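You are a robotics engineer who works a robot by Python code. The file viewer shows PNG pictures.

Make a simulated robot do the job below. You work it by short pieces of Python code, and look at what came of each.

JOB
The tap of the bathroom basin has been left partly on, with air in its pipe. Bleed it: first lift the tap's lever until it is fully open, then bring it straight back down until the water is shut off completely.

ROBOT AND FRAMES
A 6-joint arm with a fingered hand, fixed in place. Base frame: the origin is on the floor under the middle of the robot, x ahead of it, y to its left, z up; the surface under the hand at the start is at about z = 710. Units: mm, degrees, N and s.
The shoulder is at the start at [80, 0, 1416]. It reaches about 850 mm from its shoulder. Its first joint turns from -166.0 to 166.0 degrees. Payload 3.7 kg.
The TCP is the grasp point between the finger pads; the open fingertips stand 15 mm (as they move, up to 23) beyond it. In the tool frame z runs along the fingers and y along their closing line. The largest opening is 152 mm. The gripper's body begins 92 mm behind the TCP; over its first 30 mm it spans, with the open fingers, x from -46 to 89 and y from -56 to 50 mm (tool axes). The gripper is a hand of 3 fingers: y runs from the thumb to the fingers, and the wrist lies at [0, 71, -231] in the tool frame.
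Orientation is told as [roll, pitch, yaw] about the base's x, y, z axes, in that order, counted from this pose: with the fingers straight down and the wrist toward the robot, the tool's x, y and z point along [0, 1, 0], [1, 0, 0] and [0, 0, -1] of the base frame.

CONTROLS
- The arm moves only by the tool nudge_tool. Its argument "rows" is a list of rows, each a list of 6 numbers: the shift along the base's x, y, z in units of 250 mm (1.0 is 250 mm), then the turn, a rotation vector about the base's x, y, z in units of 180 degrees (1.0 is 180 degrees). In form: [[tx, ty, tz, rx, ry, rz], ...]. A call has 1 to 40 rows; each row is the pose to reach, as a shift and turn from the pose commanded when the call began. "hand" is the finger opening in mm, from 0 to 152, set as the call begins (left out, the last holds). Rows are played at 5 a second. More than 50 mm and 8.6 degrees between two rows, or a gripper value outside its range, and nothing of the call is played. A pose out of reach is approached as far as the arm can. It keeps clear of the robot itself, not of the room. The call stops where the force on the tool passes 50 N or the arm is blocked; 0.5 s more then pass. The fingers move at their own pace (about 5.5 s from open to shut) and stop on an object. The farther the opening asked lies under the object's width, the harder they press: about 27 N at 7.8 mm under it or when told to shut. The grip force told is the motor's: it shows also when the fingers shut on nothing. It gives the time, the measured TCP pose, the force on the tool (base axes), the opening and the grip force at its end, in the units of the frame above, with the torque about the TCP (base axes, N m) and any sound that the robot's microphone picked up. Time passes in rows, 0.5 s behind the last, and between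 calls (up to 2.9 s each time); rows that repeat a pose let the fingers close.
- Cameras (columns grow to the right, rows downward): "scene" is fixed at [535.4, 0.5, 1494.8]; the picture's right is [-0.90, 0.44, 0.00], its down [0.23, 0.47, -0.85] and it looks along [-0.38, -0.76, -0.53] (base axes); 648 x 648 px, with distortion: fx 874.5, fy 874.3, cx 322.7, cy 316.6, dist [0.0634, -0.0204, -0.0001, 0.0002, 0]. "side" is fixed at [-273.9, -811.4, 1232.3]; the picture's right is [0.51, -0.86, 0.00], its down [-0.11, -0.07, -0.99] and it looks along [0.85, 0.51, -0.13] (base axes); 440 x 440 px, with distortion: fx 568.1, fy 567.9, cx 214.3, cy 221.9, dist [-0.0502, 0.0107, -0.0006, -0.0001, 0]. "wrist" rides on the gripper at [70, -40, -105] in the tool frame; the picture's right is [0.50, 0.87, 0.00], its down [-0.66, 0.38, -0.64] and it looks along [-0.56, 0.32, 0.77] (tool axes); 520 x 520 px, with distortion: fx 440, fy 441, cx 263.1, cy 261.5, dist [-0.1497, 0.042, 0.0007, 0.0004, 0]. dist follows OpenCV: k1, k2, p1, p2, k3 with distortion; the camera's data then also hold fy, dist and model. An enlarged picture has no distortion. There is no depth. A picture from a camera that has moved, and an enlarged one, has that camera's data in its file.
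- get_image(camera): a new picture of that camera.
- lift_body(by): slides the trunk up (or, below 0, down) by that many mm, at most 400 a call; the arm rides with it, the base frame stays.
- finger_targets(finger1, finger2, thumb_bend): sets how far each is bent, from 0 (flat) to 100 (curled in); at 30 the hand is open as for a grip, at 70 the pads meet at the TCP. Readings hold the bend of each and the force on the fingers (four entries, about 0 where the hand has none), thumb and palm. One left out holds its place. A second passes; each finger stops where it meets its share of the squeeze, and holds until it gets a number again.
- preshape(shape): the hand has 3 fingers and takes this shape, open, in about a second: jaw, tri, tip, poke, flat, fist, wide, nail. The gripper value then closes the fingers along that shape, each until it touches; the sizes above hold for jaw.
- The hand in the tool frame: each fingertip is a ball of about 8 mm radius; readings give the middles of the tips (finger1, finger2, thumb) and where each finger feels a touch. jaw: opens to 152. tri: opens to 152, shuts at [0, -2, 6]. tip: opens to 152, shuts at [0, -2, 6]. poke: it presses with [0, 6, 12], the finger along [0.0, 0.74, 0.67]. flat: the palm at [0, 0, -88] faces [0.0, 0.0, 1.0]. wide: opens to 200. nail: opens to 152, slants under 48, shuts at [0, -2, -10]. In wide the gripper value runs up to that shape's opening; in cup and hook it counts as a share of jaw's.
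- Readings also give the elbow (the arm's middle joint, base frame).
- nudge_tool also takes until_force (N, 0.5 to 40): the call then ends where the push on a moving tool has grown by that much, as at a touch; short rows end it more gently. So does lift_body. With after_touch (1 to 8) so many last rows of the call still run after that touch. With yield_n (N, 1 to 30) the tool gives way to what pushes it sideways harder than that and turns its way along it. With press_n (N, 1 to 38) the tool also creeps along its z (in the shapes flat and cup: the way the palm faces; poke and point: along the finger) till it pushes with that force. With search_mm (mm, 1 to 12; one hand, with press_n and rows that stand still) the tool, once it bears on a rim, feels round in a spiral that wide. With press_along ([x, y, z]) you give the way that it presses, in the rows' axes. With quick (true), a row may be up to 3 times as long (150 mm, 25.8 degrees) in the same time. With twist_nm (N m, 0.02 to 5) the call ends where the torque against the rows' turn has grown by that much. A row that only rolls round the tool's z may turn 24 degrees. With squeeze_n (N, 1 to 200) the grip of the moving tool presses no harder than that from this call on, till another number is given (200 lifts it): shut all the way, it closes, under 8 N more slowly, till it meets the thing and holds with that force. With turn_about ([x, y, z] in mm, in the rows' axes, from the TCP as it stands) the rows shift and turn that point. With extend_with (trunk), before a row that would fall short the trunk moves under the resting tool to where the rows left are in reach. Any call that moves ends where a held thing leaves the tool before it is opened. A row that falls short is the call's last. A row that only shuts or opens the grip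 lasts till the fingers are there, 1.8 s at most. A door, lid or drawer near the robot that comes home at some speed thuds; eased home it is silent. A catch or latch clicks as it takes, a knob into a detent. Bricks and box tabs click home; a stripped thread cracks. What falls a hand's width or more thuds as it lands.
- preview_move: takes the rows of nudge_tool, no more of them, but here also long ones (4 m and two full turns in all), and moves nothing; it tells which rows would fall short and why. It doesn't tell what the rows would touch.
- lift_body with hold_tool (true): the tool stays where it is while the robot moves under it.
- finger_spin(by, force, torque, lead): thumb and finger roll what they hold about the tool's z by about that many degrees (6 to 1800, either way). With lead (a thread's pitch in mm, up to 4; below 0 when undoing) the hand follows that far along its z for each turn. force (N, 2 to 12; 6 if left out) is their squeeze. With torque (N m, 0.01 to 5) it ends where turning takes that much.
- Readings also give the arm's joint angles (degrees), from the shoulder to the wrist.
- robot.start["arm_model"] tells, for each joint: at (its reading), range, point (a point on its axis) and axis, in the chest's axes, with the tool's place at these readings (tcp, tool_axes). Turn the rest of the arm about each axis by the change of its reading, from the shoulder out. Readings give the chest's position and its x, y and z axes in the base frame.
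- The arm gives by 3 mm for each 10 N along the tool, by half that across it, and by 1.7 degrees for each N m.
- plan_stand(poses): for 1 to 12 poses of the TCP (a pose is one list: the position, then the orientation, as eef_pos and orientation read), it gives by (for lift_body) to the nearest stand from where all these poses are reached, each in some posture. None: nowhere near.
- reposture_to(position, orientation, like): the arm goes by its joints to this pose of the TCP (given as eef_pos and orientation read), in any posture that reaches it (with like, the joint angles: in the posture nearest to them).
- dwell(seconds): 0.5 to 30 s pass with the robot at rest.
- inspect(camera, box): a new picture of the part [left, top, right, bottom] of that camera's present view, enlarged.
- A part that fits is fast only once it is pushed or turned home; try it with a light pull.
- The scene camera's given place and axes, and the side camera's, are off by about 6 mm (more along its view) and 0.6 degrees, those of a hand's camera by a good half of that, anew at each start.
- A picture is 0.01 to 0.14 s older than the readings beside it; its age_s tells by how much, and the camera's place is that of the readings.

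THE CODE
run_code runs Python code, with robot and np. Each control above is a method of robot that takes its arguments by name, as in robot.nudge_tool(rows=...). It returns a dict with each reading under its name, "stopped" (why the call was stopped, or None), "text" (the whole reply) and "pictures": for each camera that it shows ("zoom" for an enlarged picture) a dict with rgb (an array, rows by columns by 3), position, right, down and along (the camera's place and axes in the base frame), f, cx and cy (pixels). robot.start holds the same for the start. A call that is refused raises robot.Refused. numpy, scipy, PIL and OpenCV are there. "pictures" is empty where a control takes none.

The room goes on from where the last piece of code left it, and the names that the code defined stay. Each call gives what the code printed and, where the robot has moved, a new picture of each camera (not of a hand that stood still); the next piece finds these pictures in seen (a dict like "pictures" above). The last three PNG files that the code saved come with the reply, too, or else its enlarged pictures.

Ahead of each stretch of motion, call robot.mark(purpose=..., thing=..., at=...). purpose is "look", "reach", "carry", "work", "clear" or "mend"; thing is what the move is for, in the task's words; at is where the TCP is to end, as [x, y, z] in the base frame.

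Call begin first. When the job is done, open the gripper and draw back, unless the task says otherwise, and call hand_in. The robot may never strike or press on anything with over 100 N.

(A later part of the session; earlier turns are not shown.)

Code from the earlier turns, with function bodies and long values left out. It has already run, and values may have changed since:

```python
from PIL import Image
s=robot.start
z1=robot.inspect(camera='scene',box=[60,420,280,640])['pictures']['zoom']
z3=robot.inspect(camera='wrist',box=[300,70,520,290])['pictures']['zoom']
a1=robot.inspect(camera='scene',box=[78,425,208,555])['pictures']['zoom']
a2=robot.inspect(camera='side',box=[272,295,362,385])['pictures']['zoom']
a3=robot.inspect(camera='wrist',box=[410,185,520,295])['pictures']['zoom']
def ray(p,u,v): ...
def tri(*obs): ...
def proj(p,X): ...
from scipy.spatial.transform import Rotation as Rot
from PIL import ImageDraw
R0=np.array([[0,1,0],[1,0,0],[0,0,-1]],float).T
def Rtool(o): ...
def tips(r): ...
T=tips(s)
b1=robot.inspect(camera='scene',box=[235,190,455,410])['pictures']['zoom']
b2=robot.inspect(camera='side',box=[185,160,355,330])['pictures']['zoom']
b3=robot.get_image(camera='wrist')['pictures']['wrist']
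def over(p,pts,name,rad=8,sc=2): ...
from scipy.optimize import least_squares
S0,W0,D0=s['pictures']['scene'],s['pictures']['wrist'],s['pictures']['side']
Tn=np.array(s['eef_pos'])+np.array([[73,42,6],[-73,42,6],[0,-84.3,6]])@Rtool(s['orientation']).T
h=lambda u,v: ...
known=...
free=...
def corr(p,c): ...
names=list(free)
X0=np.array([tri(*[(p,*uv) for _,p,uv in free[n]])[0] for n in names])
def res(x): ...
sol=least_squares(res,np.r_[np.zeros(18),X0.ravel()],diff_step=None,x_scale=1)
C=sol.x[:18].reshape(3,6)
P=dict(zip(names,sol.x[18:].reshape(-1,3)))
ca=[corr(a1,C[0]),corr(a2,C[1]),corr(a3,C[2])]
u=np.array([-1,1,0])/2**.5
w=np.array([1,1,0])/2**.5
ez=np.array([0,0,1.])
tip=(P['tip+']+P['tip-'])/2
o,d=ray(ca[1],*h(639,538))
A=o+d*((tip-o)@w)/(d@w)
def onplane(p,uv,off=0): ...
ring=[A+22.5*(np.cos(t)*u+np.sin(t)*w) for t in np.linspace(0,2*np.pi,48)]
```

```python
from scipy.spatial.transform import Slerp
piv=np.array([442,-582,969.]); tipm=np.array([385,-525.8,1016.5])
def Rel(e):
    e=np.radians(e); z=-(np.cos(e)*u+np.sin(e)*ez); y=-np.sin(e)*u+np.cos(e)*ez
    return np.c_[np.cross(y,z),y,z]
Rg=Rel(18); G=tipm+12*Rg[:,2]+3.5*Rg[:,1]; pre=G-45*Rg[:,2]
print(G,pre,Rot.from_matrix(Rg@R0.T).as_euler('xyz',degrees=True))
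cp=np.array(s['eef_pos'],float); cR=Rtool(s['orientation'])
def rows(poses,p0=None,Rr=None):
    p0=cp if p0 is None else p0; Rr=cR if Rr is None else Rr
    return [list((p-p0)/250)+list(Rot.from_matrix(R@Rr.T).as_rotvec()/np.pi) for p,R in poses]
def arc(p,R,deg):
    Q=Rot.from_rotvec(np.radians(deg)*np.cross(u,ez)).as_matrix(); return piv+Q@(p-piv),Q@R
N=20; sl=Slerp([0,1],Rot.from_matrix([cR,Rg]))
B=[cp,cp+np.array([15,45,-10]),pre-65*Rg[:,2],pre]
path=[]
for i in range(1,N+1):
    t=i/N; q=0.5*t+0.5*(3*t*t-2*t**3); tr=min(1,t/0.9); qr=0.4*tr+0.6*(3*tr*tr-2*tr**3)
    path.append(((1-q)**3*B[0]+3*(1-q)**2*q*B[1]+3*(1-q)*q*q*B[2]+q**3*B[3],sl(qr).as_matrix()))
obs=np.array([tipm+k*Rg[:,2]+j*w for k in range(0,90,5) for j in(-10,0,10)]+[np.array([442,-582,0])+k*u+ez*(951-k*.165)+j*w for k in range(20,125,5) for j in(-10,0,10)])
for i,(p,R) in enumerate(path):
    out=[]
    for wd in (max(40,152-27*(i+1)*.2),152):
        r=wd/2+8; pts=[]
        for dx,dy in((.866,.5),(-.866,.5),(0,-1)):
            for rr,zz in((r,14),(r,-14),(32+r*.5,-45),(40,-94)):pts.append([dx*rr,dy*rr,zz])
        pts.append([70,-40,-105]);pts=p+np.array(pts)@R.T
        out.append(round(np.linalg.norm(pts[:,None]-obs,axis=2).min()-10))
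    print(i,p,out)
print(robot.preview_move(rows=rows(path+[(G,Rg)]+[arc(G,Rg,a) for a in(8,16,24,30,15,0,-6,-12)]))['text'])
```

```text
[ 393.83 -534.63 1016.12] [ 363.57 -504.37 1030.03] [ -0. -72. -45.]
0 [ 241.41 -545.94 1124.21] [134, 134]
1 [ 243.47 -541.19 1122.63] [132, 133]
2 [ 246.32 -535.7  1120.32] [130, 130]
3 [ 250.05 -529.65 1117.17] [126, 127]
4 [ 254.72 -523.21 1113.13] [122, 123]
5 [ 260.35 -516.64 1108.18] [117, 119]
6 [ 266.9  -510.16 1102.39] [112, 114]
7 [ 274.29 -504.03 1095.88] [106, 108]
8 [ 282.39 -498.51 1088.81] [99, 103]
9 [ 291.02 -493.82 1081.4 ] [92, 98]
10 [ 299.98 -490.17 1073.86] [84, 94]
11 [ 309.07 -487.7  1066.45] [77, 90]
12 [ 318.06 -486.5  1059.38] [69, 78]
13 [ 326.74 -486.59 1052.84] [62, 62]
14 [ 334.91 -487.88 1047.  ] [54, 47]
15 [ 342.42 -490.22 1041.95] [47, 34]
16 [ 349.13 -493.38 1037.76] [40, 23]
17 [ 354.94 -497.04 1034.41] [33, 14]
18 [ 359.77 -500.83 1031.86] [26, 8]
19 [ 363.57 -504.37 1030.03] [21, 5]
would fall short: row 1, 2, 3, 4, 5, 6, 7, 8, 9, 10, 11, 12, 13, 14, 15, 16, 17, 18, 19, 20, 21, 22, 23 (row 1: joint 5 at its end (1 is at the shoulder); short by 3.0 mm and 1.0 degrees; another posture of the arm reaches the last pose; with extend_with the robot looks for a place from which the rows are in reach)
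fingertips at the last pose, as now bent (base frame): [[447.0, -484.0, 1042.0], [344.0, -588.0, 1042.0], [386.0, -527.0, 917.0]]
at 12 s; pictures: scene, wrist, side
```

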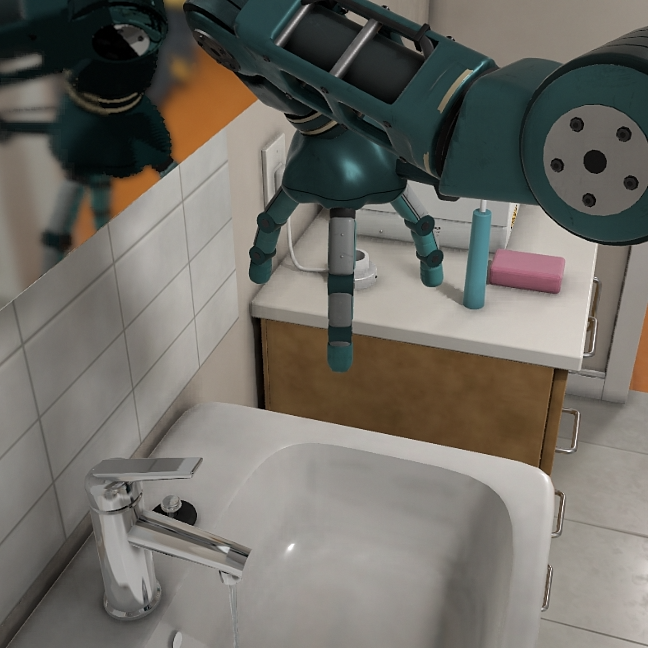

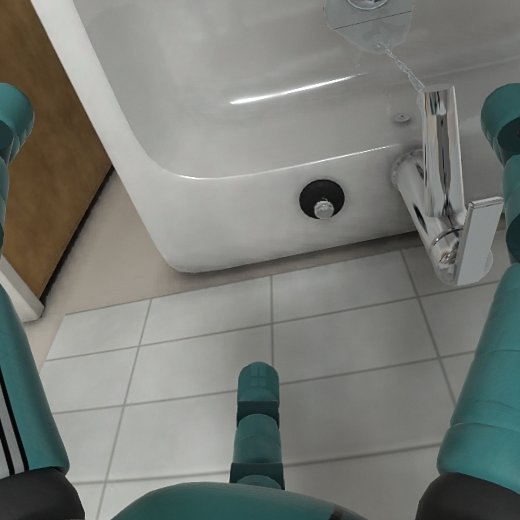

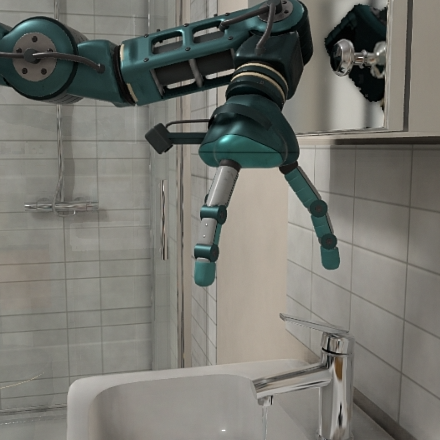

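```python
M=s['arm_model'];q0=np.array(M['at']);rng=np.array(M['range']);idx=[0,1,3,4,5,6]
chest=np.array(s['chest position']);CA=np.array(s['chest axes']).T
def fk(q,dz=0,full=False):
    R=np.eye(3);t=np.zeros(3);pts=[]
    for i in range(7):
        a=np.array(M['axis'][i]);p=np.array(M['point'][i]);pts.append(chest+[0,0,dz]+CA@(R@p+t))
        if i==2:continue
        Q=Rot.from_rotvec(a/np.linalg.norm(a)*np.radians(q[i]-q0[i])).as_matrix()
        t=t+R@(p-Q@p);R=R@Q
    p=chest+[0,0,dz]+CA@(R@np.array(M['tcp'])+t);Rt=CA@R@np.array(M['tool_axes']).T
    return (p,Rt,np.array(pts)) if full else (p,Rt)
def ik(p,R,qi,dz=0,lim=True):
    def f(x):
        q=np.zeros(7);q[idx]=x;pp,RR=fk(q,dz);return np.r_[pp-p,200*Rot.from_matrix(RR@R.T).as_rotvec()]
    x0=np.array(qi)[idx]
    r=least_squares(f,np.clip(x0,rng[idx,0]+.1,rng[idx,1]-.1),bounds=(rng[idx,0],rng[idx,1])) if lim else least_squares(f,x0)
    q=np.zeros(7);q[idx]=r.x;return q,np.linalg.norm(r.fun)
print(fk(q0))
q=q0
for p,R in path+[(G,Rg)]+[arc(G,Rg,a) for a in(8,16,24,30,15,0,-6,-12)]:
    q,e=ik(p,R,q,lim=False);print(q,round(e,1))
rs=np.random.default_rng(0);sols=[]
for k in range(60):
    q,e=ik(G,Rg,rs.uniform(rng[:,0],rng[:,1]))
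    if e<.5 and not any(np.abs(q-x).max()<1 for x in sols):sols.append(q);print('sol',q,fk(q,full=True)[2][[3,5]])
```

```text
(array([ 240.8 , -549.34, 1125.29]), array([[ 0.,  1.,  0.],
       [ 1., -0.,  0.],
       [ 0.,  0., -1.]]))
[  67.65   66.87    0.     40.16  -39.88 -117.05  -81.83] 0.0
[  68.12   63.65    0.     47.61  -38.47 -119.83  -82.1 ] 0.0
[  68.7    60.41    0.     54.93  -36.34 -122.45  -81.39] 0.0
[  69.34   57.11    0.     62.03  -33.45 -124.82  -79.6 ] 0.0
[  70.03   53.71    0.     68.86  -29.81 -126.8   -76.68] 0.0
[  70.71   50.19    0.     75.33  -25.45 -128.2   -72.65] 0.0
[  71.36   46.52    0.     81.35  -20.48 -128.81  -67.62] 0.0
[  71.92   42.73    0.     86.81  -15.17 -128.44  -61.86] 0.0
[  72.36   38.85    0.     91.6    -9.84 -126.92  -55.74] 0.0
[  72.63   34.95    0.     95.58   -4.84 -124.2   -49.67] 0.0
[  72.72   31.12    0.     98.68   -0.45 -120.36  -44.  ] 0.0
[  72.61   27.51    0.    100.84    3.19 -115.57  -38.94] 0.0
[  72.31   24.24    0.    102.05    6.08 -110.11  -34.59] 0.0
[  71.84   21.45    0.    102.38    8.31 -104.31  -30.92] 0.0
[ 71.25  19.23   0.   101.95  10.   -98.54 -27.9 ] 0.0
[ 70.61  17.63   0.   100.93  11.24 -93.14 -25.47] 0.0
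[ 69.97  16.65   0.    99.53  12.13 -88.42 -23.59] 0.0
[ 69.4   16.24   0.    97.93  12.7  -84.66 -22.25] 0.0
[ 68.93  16.97   0.    96.25  12.49 -83.64 -22.04] 0.0
[ 68.6   17.65   0.    94.79  12.34 -82.82 -21.9 ] 0.0
[ 66.33  23.89   0.    81.77  11.47 -75.73 -21.19] 0.0
[ 65.03  29.72   0.    79.51   8.02 -86.57 -18.91] 0.0
[ 63.71  36.63   0.    73.64   5.09 -95.06 -17.59] 0.0
[  62.41   44.71    0.     63.52    2.42 -100.59  -16.81] 0.0
[  61.49   52.06    0.     51.84    0.57 -101.98  -16.36] 0.0
[ 63.87  35.71   0.    74.58   5.44 -94.14 -17.71] 0.0
[ 66.33  23.89   0.    81.77  11.47 -75.73 -21.19] 0.0
[ 67.23  20.36   0.    81.19  14.72 -66.39 -23.86] 0.0
[ 68.03  17.74   0.    78.65  19.07 -56.27 -27.88] 0.0
sol [ 66.33  23.89   0.    81.77  11.47 -75.73 -21.19] [[ 149.24 -155.61 1117.8 ]
 [ 254.27 -395.09 1154.61]]
at 12 s; pictures: none, as the robot has not moved
```

```python
qg,_=ik(G,Rg,sols[0]);qp,_=ik(pre,Rg,qg);qb,_=ik(pre-55*Rg[:,2],Rg,qp)
BQ=[q0,q0+(qb-q0)*0.45+np.array([0,0,0,6,0,0,0]),qb,qp]
off=cp-fk(q0)[0]
N=20;path=[]
for i in range(1,N+1):
    t=i/N; k=0.5*t+0.5*(3*t*t-2*t**3)
    q=(1-k)**3*BQ[0]+3*(1-k)**2*k*BQ[1]+3*(1-k)*k*k*BQ[2]+k**3*BQ[3]
    p,R=fk(q);path.append((p+off*(1-k),R))
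def handpts(p,R,wd):
    r=wd/2+8; pts=[]
    for dx,dy in((.866,.5),(-.866,.5),(0,-1)):
        for rr,zz in((r,14),(r,-14),(32+r*.5,-45),(40,-94)):pts.append([dx*rr,dy*rr,zz])
    pts.append([70,-40,-105]);return p+np.array(pts)@R.T
lp,lR=cp,cR
for i,(p,R) in enumerate(path):
    pts=handpts(p,R,max(40,152-25*i*.2))
    print(i,p,Rot.from_matrix(R@R0.T).as_euler('xyz',degrees=True),'step',round(np.linalg.norm(p-lp)),round(np.degrees(Rot.from_matrix(R@lR.T).magnitude()),1),'tap',round(np.linalg.norm(pts[:,None]-obs,axis=2).min()-10),'wall',round((1141-(pts[:,0]-pts[:,1]).max())/1.414));lp,lR=p,R
print(robot.preview_move(rows=rows(path+[(G,Rg)]+[arc(G,Rg,a) for a in(8,16,24,30,15,0,-6,-12)]))['text'])
```

```text
0 [ 246.78 -555.33 1114.43] [-2.35 -2.54 -0.82] step 14 3.5 tap 120 wall 158
1 [ 255.03 -561.17 1101.85] [-5.09 -5.78 -1.77] step 16 4.4 tap 102 wall 151
2 [ 264.41 -566.51 1088.28] [-8.09 -9.69 -2.81] step 17 5.1 tap 82 wall 143
3 [ 274.52 -570.56 1074.63] [-11.18 -14.24  -3.9 ] step 17 5.7 tap 63 wall 137
4 [ 284.91 -572.61 1061.78] [-14.19 -19.34  -5.04] step 17 6.2 tap 45 wall 132
5 [ 295.11 -572.11 1050.53] [-16.99 -24.9   -6.24] step 15 6.5 tap 29 wall 130
6 [ 304.69 -568.81 1041.48] [-19.4  -30.78  -7.54] step 14 6.7 tap 16 wall 131
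7 [ 313.31 -562.79 1034.94] [-21.29 -36.82  -9.02] step 12 6.7 tap 9 wall 135
8 [ 320.76 -554.49 1030.93] [-22.49 -42.83 -10.8 ] step 12 6.6 tap 7 wall 141
9 [ 326.99 -544.64 1029.16] [-22.87 -48.62 -13.  ] step 12 6.3 tap 8 wall 149
10 [ 332.11 -534.14 1029.09] [-22.28 -53.99 -15.78] step 12 5.9 tap 13 wall 158
11 [ 336.34 -523.95 1030.1 ] [-20.63 -58.78 -19.25] step 11 5.3 tap 20 wall 166
12 [ 339.97 -514.91 1031.54] [-17.93 -62.82 -23.44] step 10 4.6 tap 27 wall 174
13 [ 343.28 -507.68 1032.87] [-14.36 -66.04 -28.18] step 8 3.9 tap 33 wall 179
14 [ 346.53 -502.62 1033.71] [-10.36 -68.44 -33.09] step 6 3.1 tap 36 wall 183
15 [ 349.87 -499.82 1033.9 ] [ -6.51 -70.08 -37.61] step 4 2.3 tap 37 wall 184
16 [ 353.35 -499.08 1033.43] [ -3.38 -71.11 -41.19] step 4 1.6 tap 36 wall 183
17 [ 356.92 -499.97 1032.48] [ -1.29 -71.68 -43.56] step 4 1.0 tap 34 wall 181
18 [ 360.41 -501.95 1031.26] [ -0.24 -71.94 -44.73] step 4 0.5 tap 30 wall 178
19 [ 363.57 -504.37 1030.03] [ -0. -72. -45.] step 4 0.1 tap 26 wall 174
every row is in reach
fingertips at the last pose, as now bent (base frame): [[447.0, -484.0, 1042.0], [344.0, -588.0, 1042.0], [386.0, -527.0, 917.0]]
at 15 s; pictures: scene, wrist, side
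```

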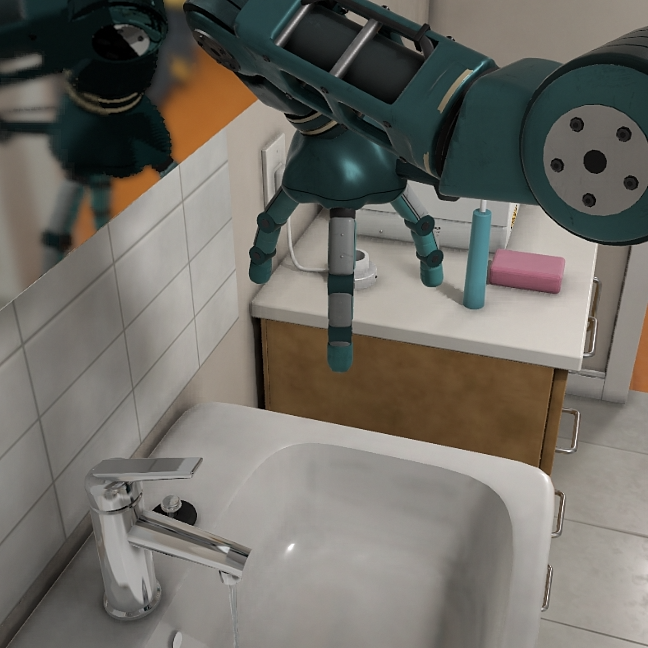

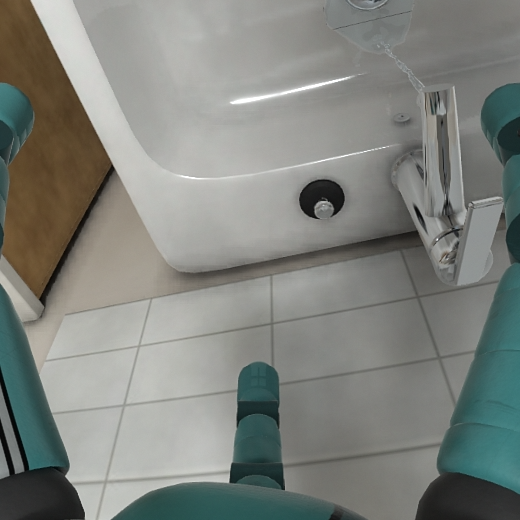

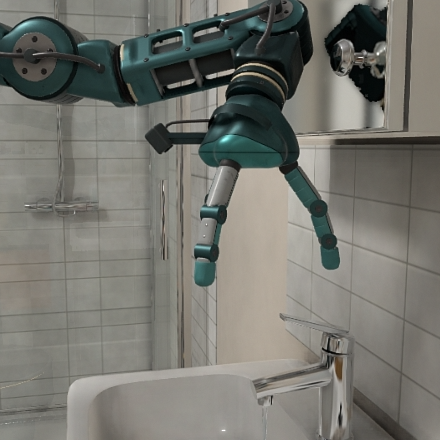

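```python
Rs=[R for _,R in path]
def mk(b1,b2,pw):
    B=[cp,cp+np.array(b1),pre-b2*Rg[:,2],pre];out=[]
    for i in range(1,N+1):
        t=(i/N)**pw; q=0.5*t+0.5*(3*t*t-2*t**3)
        out.append(((1-q)**3*B[0]+3*(1-q)**2*q*B[1]+3*(1-q)*q*q*B[2]+q**3*B[3],Rs[i-1]))
    return out
def ev(pa):
    q=q0;J=[];cl=[]
    for i,(p,R) in enumerate(pa):
        q,e=ik(p-off,R,q,lim=False);J.append(q)
        cl.append(np.linalg.norm(handpts(p,R,max(40,152-25*i*.2))[:,None]-obs,axis=2).min()-10)
    return np.array(J),np.array(cl)
for b1 in([25,0,-35],[25,-10,-45],[30,-15,-60],[20,-5,-60]):
    J,cl=ev(mk(b1,55,1));print(b1,J[:,5].round(0),J[:,3].min(),cl.round(0))
```

```text
[25, 0, -35] [-117. -118. -120. -120. -120. -120. -118. -116. -113. -110. -106. -102.
  -98.  -94.  -91.  -88.  -86.  -85.  -84.  -83.] 42.596501186784444 [130. 123. 116. 108.  99.  92.  84.  78.  73.  68.  64.  60.  57.  53.
  49.  45.  40.  35.  31.  26.]
[25, -10, -45] [-116. -118. -119. -119. -119. -119. -117. -115. -112. -109. -105. -101.
  -97.  -94.  -91.  -88.  -86.  -85.  -84.  -83.] 41.9557102428323 [129. 122. 113. 104.  95.  87.  79.  73.  68.  64.  60.  57.  54.  51.
  48.  44.  40.  35.  30.  26.]
[30, -15, -60] [-116. -117. -118. -118. -118. -117. -116. -114. -111. -107. -104. -100.
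  -96.  -93.  -90.  -88.  -86.  -85.  -84.  -83.] 41.44072180541729 [128. 119. 109.  99.  90.  81.  73.  66.  62.  58.  55.  52.  51.  49.
  46.  43.  39.  35.  30.  26.]
[20, -5, -60] [-116. -118. -119. -119. -119. -118. -117. -114. -111. -108. -104. -100.
  -97.  -93.  -90.  -88.  -86.  -85.  -84.  -83.] 42.26559571755209 [129. 121. 112. 103.  94.  85.  78.  71.  66.  62.  58.  55.  53.  50.
  47.  43.  39.  35.  30.  26.]
at 15 s; pictures: none, as the robot has not moved
```

```python
from scipy.optimize import minimize
def mkq(x):
    d1=np.zeros(7);d2=np.zeros(7);d1[idx]=x[:6];d2[idx]=x[6:]
    BQ=[q0,q0+(qp-q0)/3+d1,q0+(qp-q0)*2/3+d2,qp];out=[];J=[]
    for i in range(1,N+1):
        t=i/N; k=0.5*t+0.5*(3*t*t-2*t**3)
        q=(1-k)**3*BQ[0]+3*(1-k)**2*k*BQ[1]+3*(1-k)*k*k*BQ[2]+k**3*BQ[3]
        p,R=fk(q);out.append((p+off*(1-k),R));J.append(q)
    return out,np.array(J)
def rr(x):
    pa,J=mkq(x);r=[];lp,lR=cp,cR
    for i,(p,R) in enumerate(pa):
        r+=list(p-lp)+list(150*Rot.from_matrix(R@lR.T).as_rotvec());lp,lR=p,R
        cl=np.linalg.norm(handpts(p,R,max(40,152-25*i*.2))[:,None]-obs,axis=2).min()-10
        r+=[3*max(0,min(45,26+3*(N-1-i))-cl),30*max(0,(-114.0+min(i,4)*0.4)-J[i,5])]
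    return np.array(r)
o_=least_squares(rr,np.zeros(12),max_nfev=60);path,J=mkq(o_.x)
lp,lR=cp,cR
for i,(p,R) in enumerate(path):
    pts=handpts(p,R,max(40,152-25*i*.2))
    print(i,p,Rot.from_matrix(R@R0.T).as_euler('xyz',degrees=True),round(J[i,5],1),'step',round(np.linalg.norm(p-lp)),round(np.degrees(Rot.from_matrix(R@lR.T).magnitude()),1),'tap',round(np.linalg.norm(pts[:,None]-obs,axis=2).min()-10),'wall',round((1141-(pts[:,0]-pts[:,1]).max())/1.414));lp,lR=p,R
print(robot.preview_move(rows=rows(path+[(G,Rg)]))['text'])
```

```text
0 [ 243.66 -551.05 1112.75] [-0.97 -1.42 -0.53] -113.4 step 13 1.8 tap 124 wall 164
1 [ 248.37 -552.26 1098.  ] [-2.16 -3.24 -1.2 ] -112.4 step 16 2.3 tap 110 wall 162
2 [ 254.13 -553.23 1081.67] [-3.54 -5.45 -1.99] -111.2 step 17 2.7 tap 95 wall 159
3 [ 260.89 -553.79 1064.53] [-5.06 -8.04 -2.9 ] -109.9 step 18 3.2 tap 81 wall 157
4 [ 268.59 -553.82 1047.36] [ -6.69 -11.03  -3.91] -108.4 step 19 3.6 tap 67 wall 154
5 [ 277.11 -553.22 1030.91] [ -8.38 -14.39  -5.03] -106.8 step 19 4.0 tap 56 wall 152
6 [ 286.29 -551.97 1015.89] [-10.07 -18.1   -6.24] -105.1 step 18 4.4 tap 47 wall 149
7 [ 295.91 -550.06 1002.92] [-11.72 -22.14  -7.56] -103.3 step 16 4.7 tap 43 wall 148
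8 [ 305.7  -547.53  992.47] [-13.25 -26.47  -8.99] -101.4 step 15 5.0 tap 41 wall 146
9 [ 315.38 -544.45  984.91] [-14.62 -31.04 -10.54] -99.5 step 13 5.2 tap 34 wall 146
10 [ 324.65 -540.9   980.39] [-15.75 -35.79 -12.24] -97.5 step 11 5.4 tap 31 wall 146
11 [ 333.23 -536.95  978.92] [-16.56 -40.66 -14.14] -95.5 step 10 5.5 tap 31 wall 147
12 [ 340.88 -532.72  980.32] [-16.96 -45.55 -16.29] -93.6 step 9 5.5 tap 28 wall 149
13 [ 347.43 -528.3   984.25] [-16.85 -50.38 -18.76] -91.7 step 9 5.4 tap 23 wall 152
14 [ 352.78 -523.8   990.25] [-16.1  -55.05 -21.66] -89.8 step 9 5.2 tap 15 wall 155
15 [ 356.91 -519.33  997.75] [-14.6  -59.44 -25.1 ] -88.1 step 10 5.0 tap 13 wall 159
16 [ 359.89 -515.02 1006.12] [-12.21 -63.44 -29.18] -86.5 step 10 4.6 tap 12 wall 163
17 [ 361.86 -510.99 1014.72] [ -8.87 -66.92 -33.98] -85.1 step 10 4.1 tap 15 wall 167
18 [ 363.01 -507.39 1022.89] [ -4.68 -69.8  -39.37] -83.8 step 9 3.6 tap 21 wall 171
19 [ 363.57 -504.37 1030.03] [ -0. -72. -45.] -82.8 step 8 2.9 tap 26 wall 174
every row is in reach
fingertips at the last pose, as now bent (base frame): [[458.0, -496.0, 1054.0], [355.0, -599.0, 1054.0], [379.0, -520.0, 934.0]]
at 18 s; pictures: scene, wrist, side
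```

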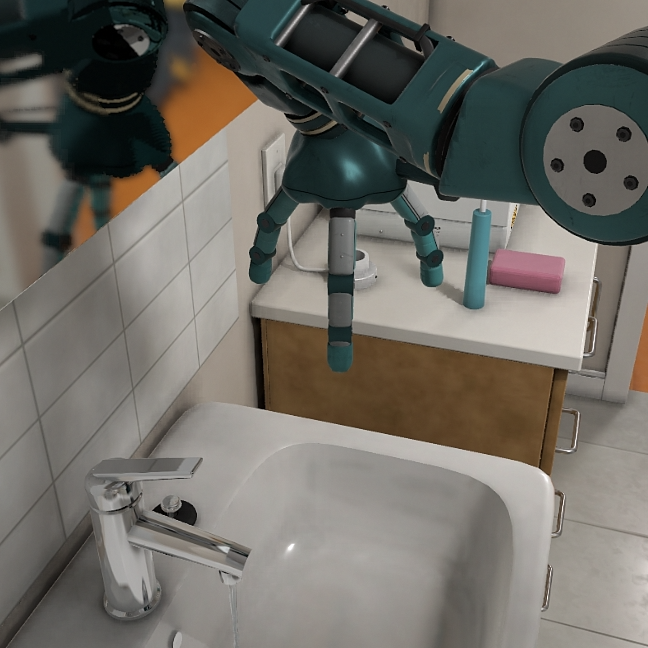

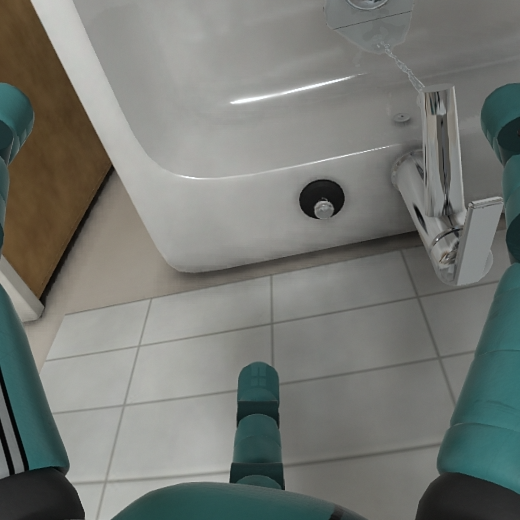

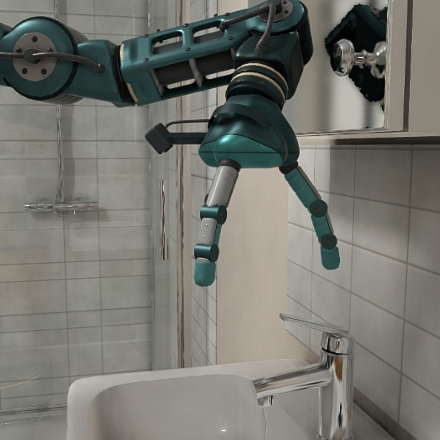

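```python
Jc,_=ev(mk([30,-15,-60],55,1))
f0=least_squares(lambda x:(mkq(x)[1]-Jc).ravel(),np.ones(12),method='lm')
o_=least_squares(rr,f0.x,method='lm',diff_step=1e-4,max_nfev=1500);print(o_.cost,o_.x);path,J=mkq(o_.x)
lp,lR=cp,cR
for i,(p,R) in enumerate(path):
    pts=handpts(p,R,max(40,152-25*i*.2))
    print(i,p,Rot.from_matrix(R@R0.T).as_euler('xyz',degrees=True),round(J[i,5],1),'step',round(np.linalg.norm(p-lp)),round(np.degrees(Rot.from_matrix(R@lR.T).magnitude()),1),'tap',round(np.linalg.norm(pts[:,None]-obs,axis=2).min()-10),'wall',round((1141-(pts[:,0]-pts[:,1]).max())/1.414));lp,lR=p,R
```

```text
2028.5895915133033 [  4.36   4.5   -1.9   13.05  -3.67  -6.16   9.75   0.3   23.47   9.93
 -31.8  -12.97]
0 [ 245.96 -551.85 1118.12] [-0.65 -2.64 -0.4 ] -113.7 step 9 2.7 tap 126 wall 161
1 [ 253.02 -554.08 1110.39] [-1.44 -5.84 -1.  ] -113.2 step 11 3.4 tap 116 wall 157
2 [ 260.77 -556.25 1102.66] [-2.35 -9.48 -1.81] -112.8 step 11 3.9 tap 104 wall 152
3 [ 268.76 -558.11 1095.47] [ -3.32 -13.44  -2.82] -112.5 step 11 4.2 tap 93 wall 148
4 [ 276.59 -559.37 1089.13] [ -4.33 -17.61  -4.  ] -112.4 step 10 4.5 tap 83 wall 144
5 [ 283.94 -559.75 1083.81] [ -5.35 -21.87  -5.31] -112.4 step 9 4.7 tap 74 wall 142
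6 [ 290.62 -558.98 1079.42] [ -6.38 -26.15  -6.7 ] -112.4 step 8 4.7 tap 67 wall 141
7 [ 296.6  -556.91 1075.79] [ -7.4  -30.36  -8.13] -112.4 step 7 4.7 tap 62 wall 142
8 [ 302.   -553.5  1072.63] [ -8.43 -34.47  -9.59] -112.3 step 7 4.7 tap 58 wall 145
9 [ 307.06 -548.92 1069.68] [ -9.46 -38.45 -11.08] -111.8 step 7 4.6 tap 55 wall 148
10 [ 312.07 -543.46 1066.72] [-10.47 -42.33 -12.64] -110.9 step 8 4.5 tap 53 wall 153
11 [ 317.3  -537.53 1063.58] [-11.4  -46.12 -14.3 ] -109.5 step 9 4.5 tap 50 wall 157
12 [ 322.94 -531.55 1060.2 ] [-12.18 -49.86 -16.17] -107.6 step 9 4.5 tap 47 wall 161
13 [ 329.03 -525.87 1056.53] [-12.67 -53.56 -18.36] -105.0 step 9 4.5 tap 44 wall 165
14 [ 335.49 -520.75 1052.56] [-12.7  -57.23 -21.  ] -101.9 step 9 4.5 tap 41 wall 168
15 [ 342.1  -516.29 1048.29] [-12.07 -60.81 -24.25] -98.2 step 9 4.5 tap 38 wall 170
16 [ 348.53 -512.49 1043.75] [-10.55 -64.21 -28.27] -94.3 step 9 4.4 tap 35 wall 171
17 [ 354.44 -509.28 1039.04] [ -7.99 -67.3  -33.17] -90.2 step 8 4.1 tap 32 wall 173
18 [ 359.53 -506.59 1034.36] [ -4.36 -69.94 -38.88] -86.3 step 7 3.8 tap 29 wall 173
19 [ 363.57 -504.37 1030.03] [ -0. -72. -45.] -82.8 step 6 3.2 tap 26 wall 174
at 18 s; pictures: none, as the robot has not moved
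```

```python
pv=robot.preview_move(rows=rows(path+[(G,Rg)]))['text'];print(pv)
if pv.startswith('every row'):
    robot.mark(purpose='reach',thing="the tap's lever",at=[float(x) for x in G])
    r=robot.nudge_tool(rows=rows(path),hand=40);print(r['text'])
    cp,cR=path[-1]
    d1=robot.inspect(camera='scene',box=[80,360,320,600])['pictures']['zoom']
    d2=robot.inspect(camera='side',box=[215,260,365,410])['pictures']['zoom']
    d3=robot.get_image(camera='wrist')['pictures']['wrist']
    for i,p in enumerate((corr(d1,C[0]),corr(d2,C[1]),d3)):over(p,list(tips(r))+[P['tip+'],P['tip-']],f'd{i}.png')
```

```text
every row is in reach
fingertips at the last pose, as now bent (base frame): [[458.0, -496.0, 1054.0], [355.0, -599.0, 1054.0], [379.0, -520.0, 934.0]]
t: 25.4
eef_pos: [362.0, -503.0, 1031.9]
orientation: [0.8, -72.1, -45.8]
wrist_force: [0.7, 0.3, -0.4]
moment: [0.0, -0.05, -0.02]
width: 40.5
finger_force: 0.1
shape: jaw
bend: [60.0, 60.0, 59.0]
finger forces: [0.0, 0.0, 0.0, 0.1, 0.0, 0.0]
fingertips: [[24.4, 13.7, 6.3], [-24.1, 13.8, 6.2], [0.5, -28.0, 6.1]]
joint angles: [68.6, 17.5, 0.0, 95.2, 12.5, -83.0, -21.7]
elbow: [130.7, -125.6, 1103.3]
joints allow a turn about the tool's z of: [200.0, -120.0]
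trunk travel left (down, up): [-776.0, 64.0]
chest position: [0.9, 0.0, 1415.6]
chest axes: [[1.0, 0.0, 0.0], [0.0, 1.0, 0.0002], [0.0, -0.0002, 1.0]]
at 25 s; pictures: scene, wrist, side, d0.png, d1.png, d2.png
```

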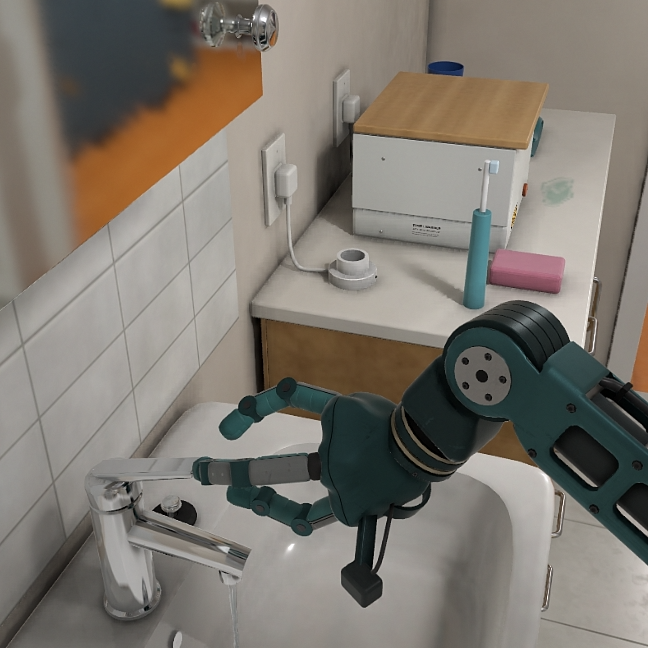

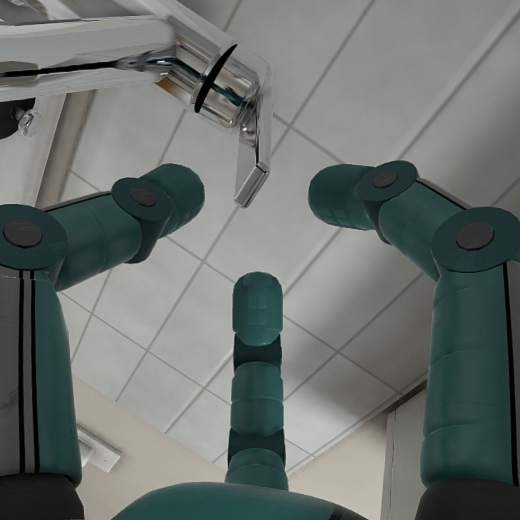

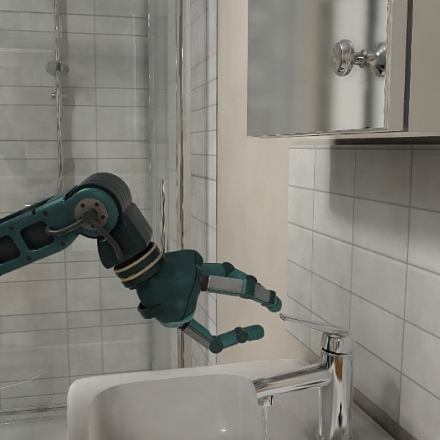

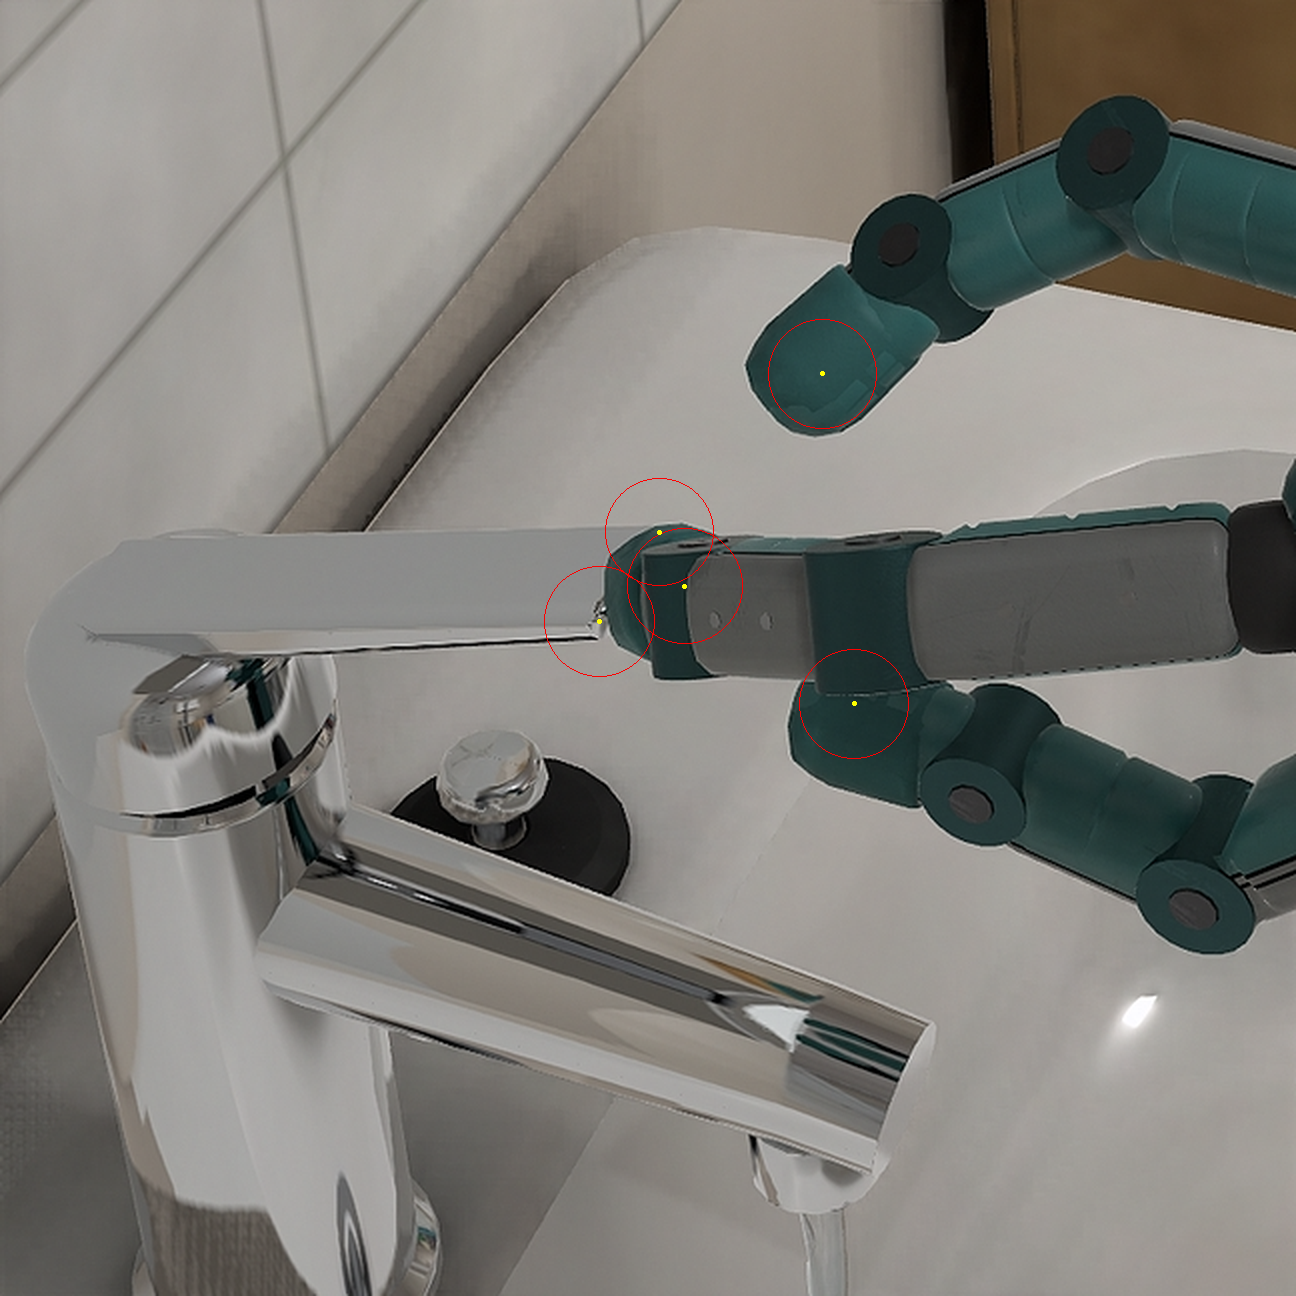

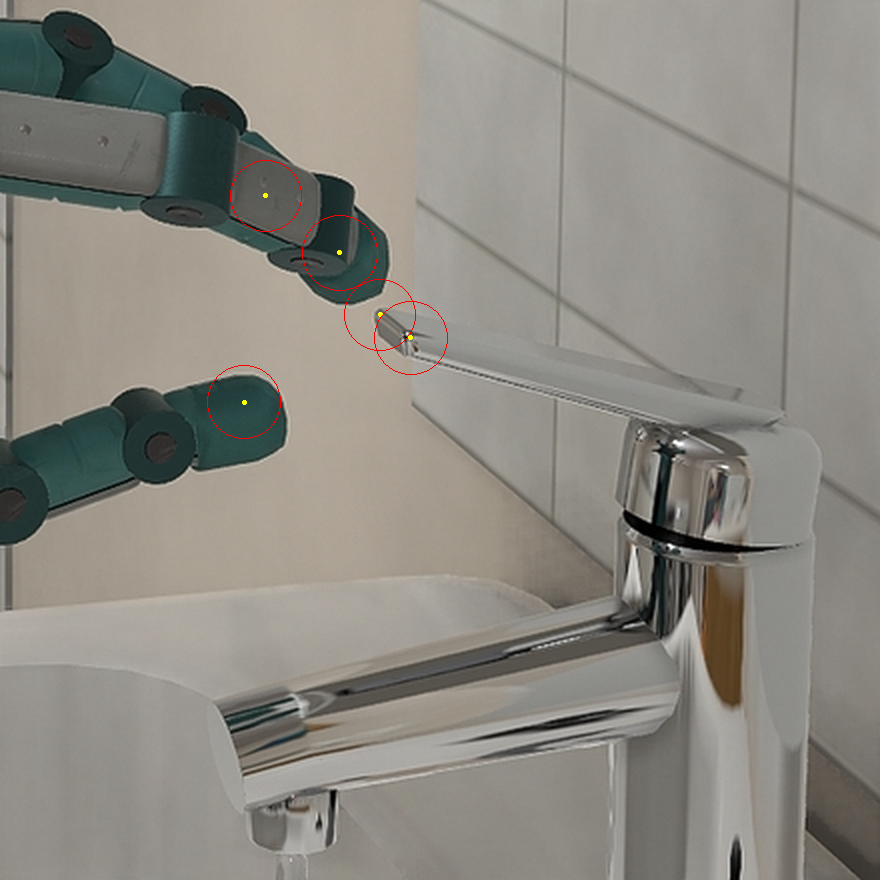

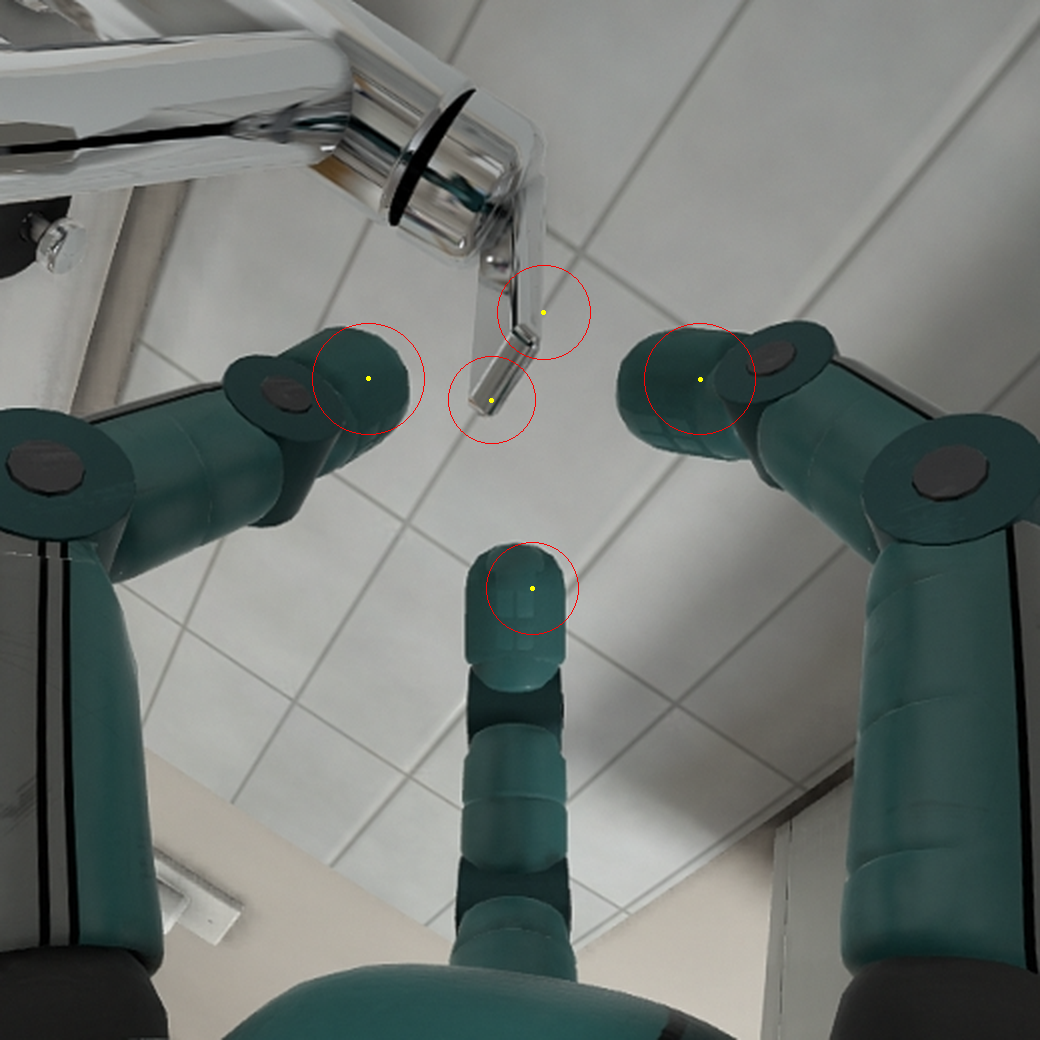

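```python
rr_=robot.inspect(camera='wrist',box=[150,30,340,220]);e3=rr_['pictures']['zoom'];print(rr_['text'])
print({a:(b if a!='rgb' else b.shape) for a,b in e3.items()});print(d3['position'],r['pictures']['wrist']['position'])
over(e3,[P['tip+'],P['tip-'],piv],'e3.png',rad=.5)
```

```text
2.57 times; it has an f, cx and cy of its own
{'position': array([ 331.8, -375.7, 1025.5]), 'right': array([0.54, 0.16, 0.83]), 'down': array([-0.82, -0.12,  0.56]), 'along': array([ 0.19, -0.98,  0.07]), 'f': 1131.2, 'cx': 309.7, 'cy': 626.5, 'age_s': 0.053, 'rgb': (520, 520, 3)}
Traceback (most recent call last):
  File "code14", line 3, in <module>
    print({a:(b if a!='rgb' else b.shape) for a,b in e3.items()});print(d3['position'],r['pictures']['wrist']['position'])
                                                                                       ~~~~~~~~~~~~~^^^^^^^^^
KeyError: 'wrist'
at 28 s; pictures: 023_zoom.png
```

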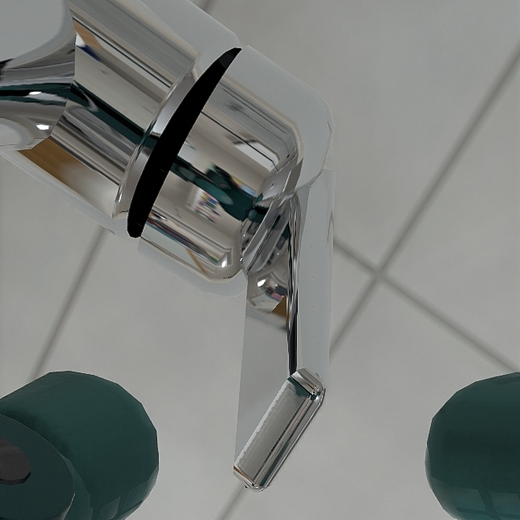

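```python
def corr(p,c):
    q=dict(p);F=np.c_[p['right'],p['down'],p['along']];R=Rot.from_rotvec(F@np.radians(c[3:])).as_matrix()
    q['position']=np.array(p['position'])+F@c[:3]
    for k in('right','down','along'):q[k]=R@np.array(p[k])
    return q
print(d3['position'],seen['wrist']['position'])
T2=np.array(r['eef_pos'])+np.array([[24.3,14,6],[-24.3,14,6],[0,-28,6]])@Rtool(r['orientation']).T
known=known[:6]+[(0,d1,h(815,368),T2[1]),(0,d1,h(672,590),T2[0]),(1,d2,h(243,416),T2[2]),(1,d2,h(345,259),T2[1]),
   (2,d3,h(346,388),T2[2]),(2,d3,h(680,391),T2[0]),(2,d3,h(516,593),T2[1])]
free['tip+']=free['tip+'][:3]+[(2,e3,(318,390))];free['tip-']=free['tip-'][:3]+[(2,e3,(254,486))]
X0=np.array([P[n] for n in names])
def res(x):
    C=x[:18].reshape(3,6);X=x[18:].reshape(-1,3);r=[]
    def e(i,p,uv,P,sg):
        o,d=ray(corr(p,C[i]),*uv);return (np.eye(3)-np.outer(d,d))@(P-o)/sg
    for i,p,uv,P in known:r+=list(e(i,p,uv,P,1.2))
    for n,P in zip(names,X):
        for i,p,uv in free[n]:r+=list(e(i,p,uv,P,0.6 if n.startswith('tip') else 1.5))
    for i,(sp,sr) in enumerate((([4,4,8],.4),([4,4,8],.4),([2.5,2.5,4],.25))):r+=list(C[i,:3]/sp)+list(C[i,3:]/sr)
    return np.array(r)
sol=least_squares(res,np.r_[np.zeros(18),X0.ravel()])
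C=sol.x[:18].reshape(3,6);print(C,sol.cost)
P=dict(zip(names,sol.x[18:].reshape(-1,3)))
for n in names:print(n,P[n])
tip=(P['tip+']+P['tip-'])/2;print(tip,'in tool',(tip-np.array(r['eef_pos']))@Rtool(r['orientation']))
print(tri((corr(a1,C[0]),*h(372,715)),(corr(a2,C[1]),*h(639,538)),(corr(a3,C[2]),*h(420,590))))
```

```text
[ 331.8 -375.8 1025.3] [ 331.8 -375.8 1025.3]
[[-0.28 -1.71 16.21 -0.24  0.28  0.52]
 [ 3.23 -0.32  3.72  0.23  0.15  0.16]
 [ 2.28 -1.1  -6.52 -0.04  0.19 -0.26]] 15.828603861904789
tip+ [ 390.65 -518.69 1019.74]
tip- [ 376.98 -532.2  1019.95]
root- [ 439.7  -595.68  994.66]
spout [ 357.28 -497.57  923.86]
plug [ 376.16 -657.14  865.81]
t0 [ 184.11 -951.42  863.15]
t1 [ 270.33 -868.06  861.22]
t2 [ 376.15 -760.4   864.3 ]
t3 [ 480.08 -656.11  864.47]
[ 383.82 -525.45 1019.84] in tool [-0.48 -1.85 33.49]
(array([ 440.78, -580.92,  965.68]), [array([-0.2 ,  0.54, -0.55]), array([ 0.32, -0.32,  0.57]), array([-0.12, -0.21, -0.02])])
at 28 s; pictures: none, as the robot has not moved
```

```python
piv=np.array([441,-581.8,971.]); tipm=np.array([383.8,-525.2,1018.])
G=tipm+11*Rg[:,2]+3.5*Rg[:,1];print(G)
robot.mark(purpose='reach',thing="the tap's lever",at=[float(x) for x in G])
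r=robot.nudge_tool(rows=rows([(cp+(G-cp)*k,Rg) for k in(.25,.52,.76,.92,1)]),hand=30);cp,cR=G,Rg;print(r['text'])
if r['stopped'] is None and np.linalg.norm(r['wrist_force'])<3:
    r=robot.nudge_tool(rows=[[0]*6],hand=0,squeeze_n=20);print(r['text'])
def look():
    global d1,d2,d3
    d1=robot.inspect(camera='scene',box=[60,388,320,648])['pictures']['zoom']
    d2=robot.inspect(camera='side',box=[200,260,380,440])['pictures']['zoom']
    d3=robot.inspect(camera='wrist',box=[110,30,410,330])['pictures']['zoom']
    for i,p in enumerate((d1,d2,d3)):over(p,[],f'd{i}.png')
look()
```

```text
[ 391.96 -533.36 1017.93]
t: 29.9
eef_pos: [392.4, -532.6, 1019.0]
orientation: [0.7, -72.2, -45.7]
wrist_force: [-0.1, 0.6, 0.5]
moment: [-0.01, -0.02, 0.02]
width: 29.7
finger_force: 0.1
shape: jaw
bend: [62.0, 62.0, 62.0]
finger forces: [0.1, 0.0, 0.1, 0.1, 0.0, 0.0]
fingertips: [[20.2, 11.8, 5.8], [-20.4, 11.5, 5.3], [-0.6, -22.8, 5.7]]
joint angles: [66.3, 23.5, 0.0, 82.8, 11.7, -76.3, -21.0]
elbow: [147.2, -154.9, 1117.7]
joints allow a turn about the tool's z of: [190.0, -120.0]
trunk travel left (down, up): [-776.0, 64.0]
chest position: [1.0, 0.0, 1415.6]
chest axes: [[1.0, 0.0, 0.0], [0.0, 1.0, 0.0002], [0.0, -0.0002, 1.0]]
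t: 31.4
eef_pos: [392.4, -532.8, 1019.4]
orientation: [0.7, -72.2, -45.7]
wrist_force: [0.6, -0.2, 1.1]
mean force: [0.19, -0.2, 0.52]
moment: [-0.05, -0.01, 0.01]
width: 10.9
finger_force: 19.7
shape: jaw
bend: [71.0, 71.0, 67.0]
finger forces: [15.0, 17.8, 0.1, 0.0, 22.1, 0.1]
fingertips: [[5.6, 4.3, 4.0], [-6.2, 3.9, 2.8], [-0.2, -13.7, 5.5]]
touch: [[3.4, 0.2, 6.4], [-4.7, -1.1, 6.6], [0.7, -9.1, 5.2]]
joint angles: [66.3, 23.5, 0.0, 82.8, 11.6, -76.2, -20.9]
elbow: [147.2, -154.9, 1117.7]
joints allow a turn about the tool's z of: [190.0, -120.0]
trunk travel left (down, up): [-776.0, 64.0]
chest position: [0.8, 0.2, 1415.6]
chest axes: [[1.0, 0.0, 0.0001], [0.0, 1.0, 0.0], [-0.0001, 0.0, 1.0]]
at 32 s; pictures: scene, wrist, side, d0.png, d1.png, d2.png
```

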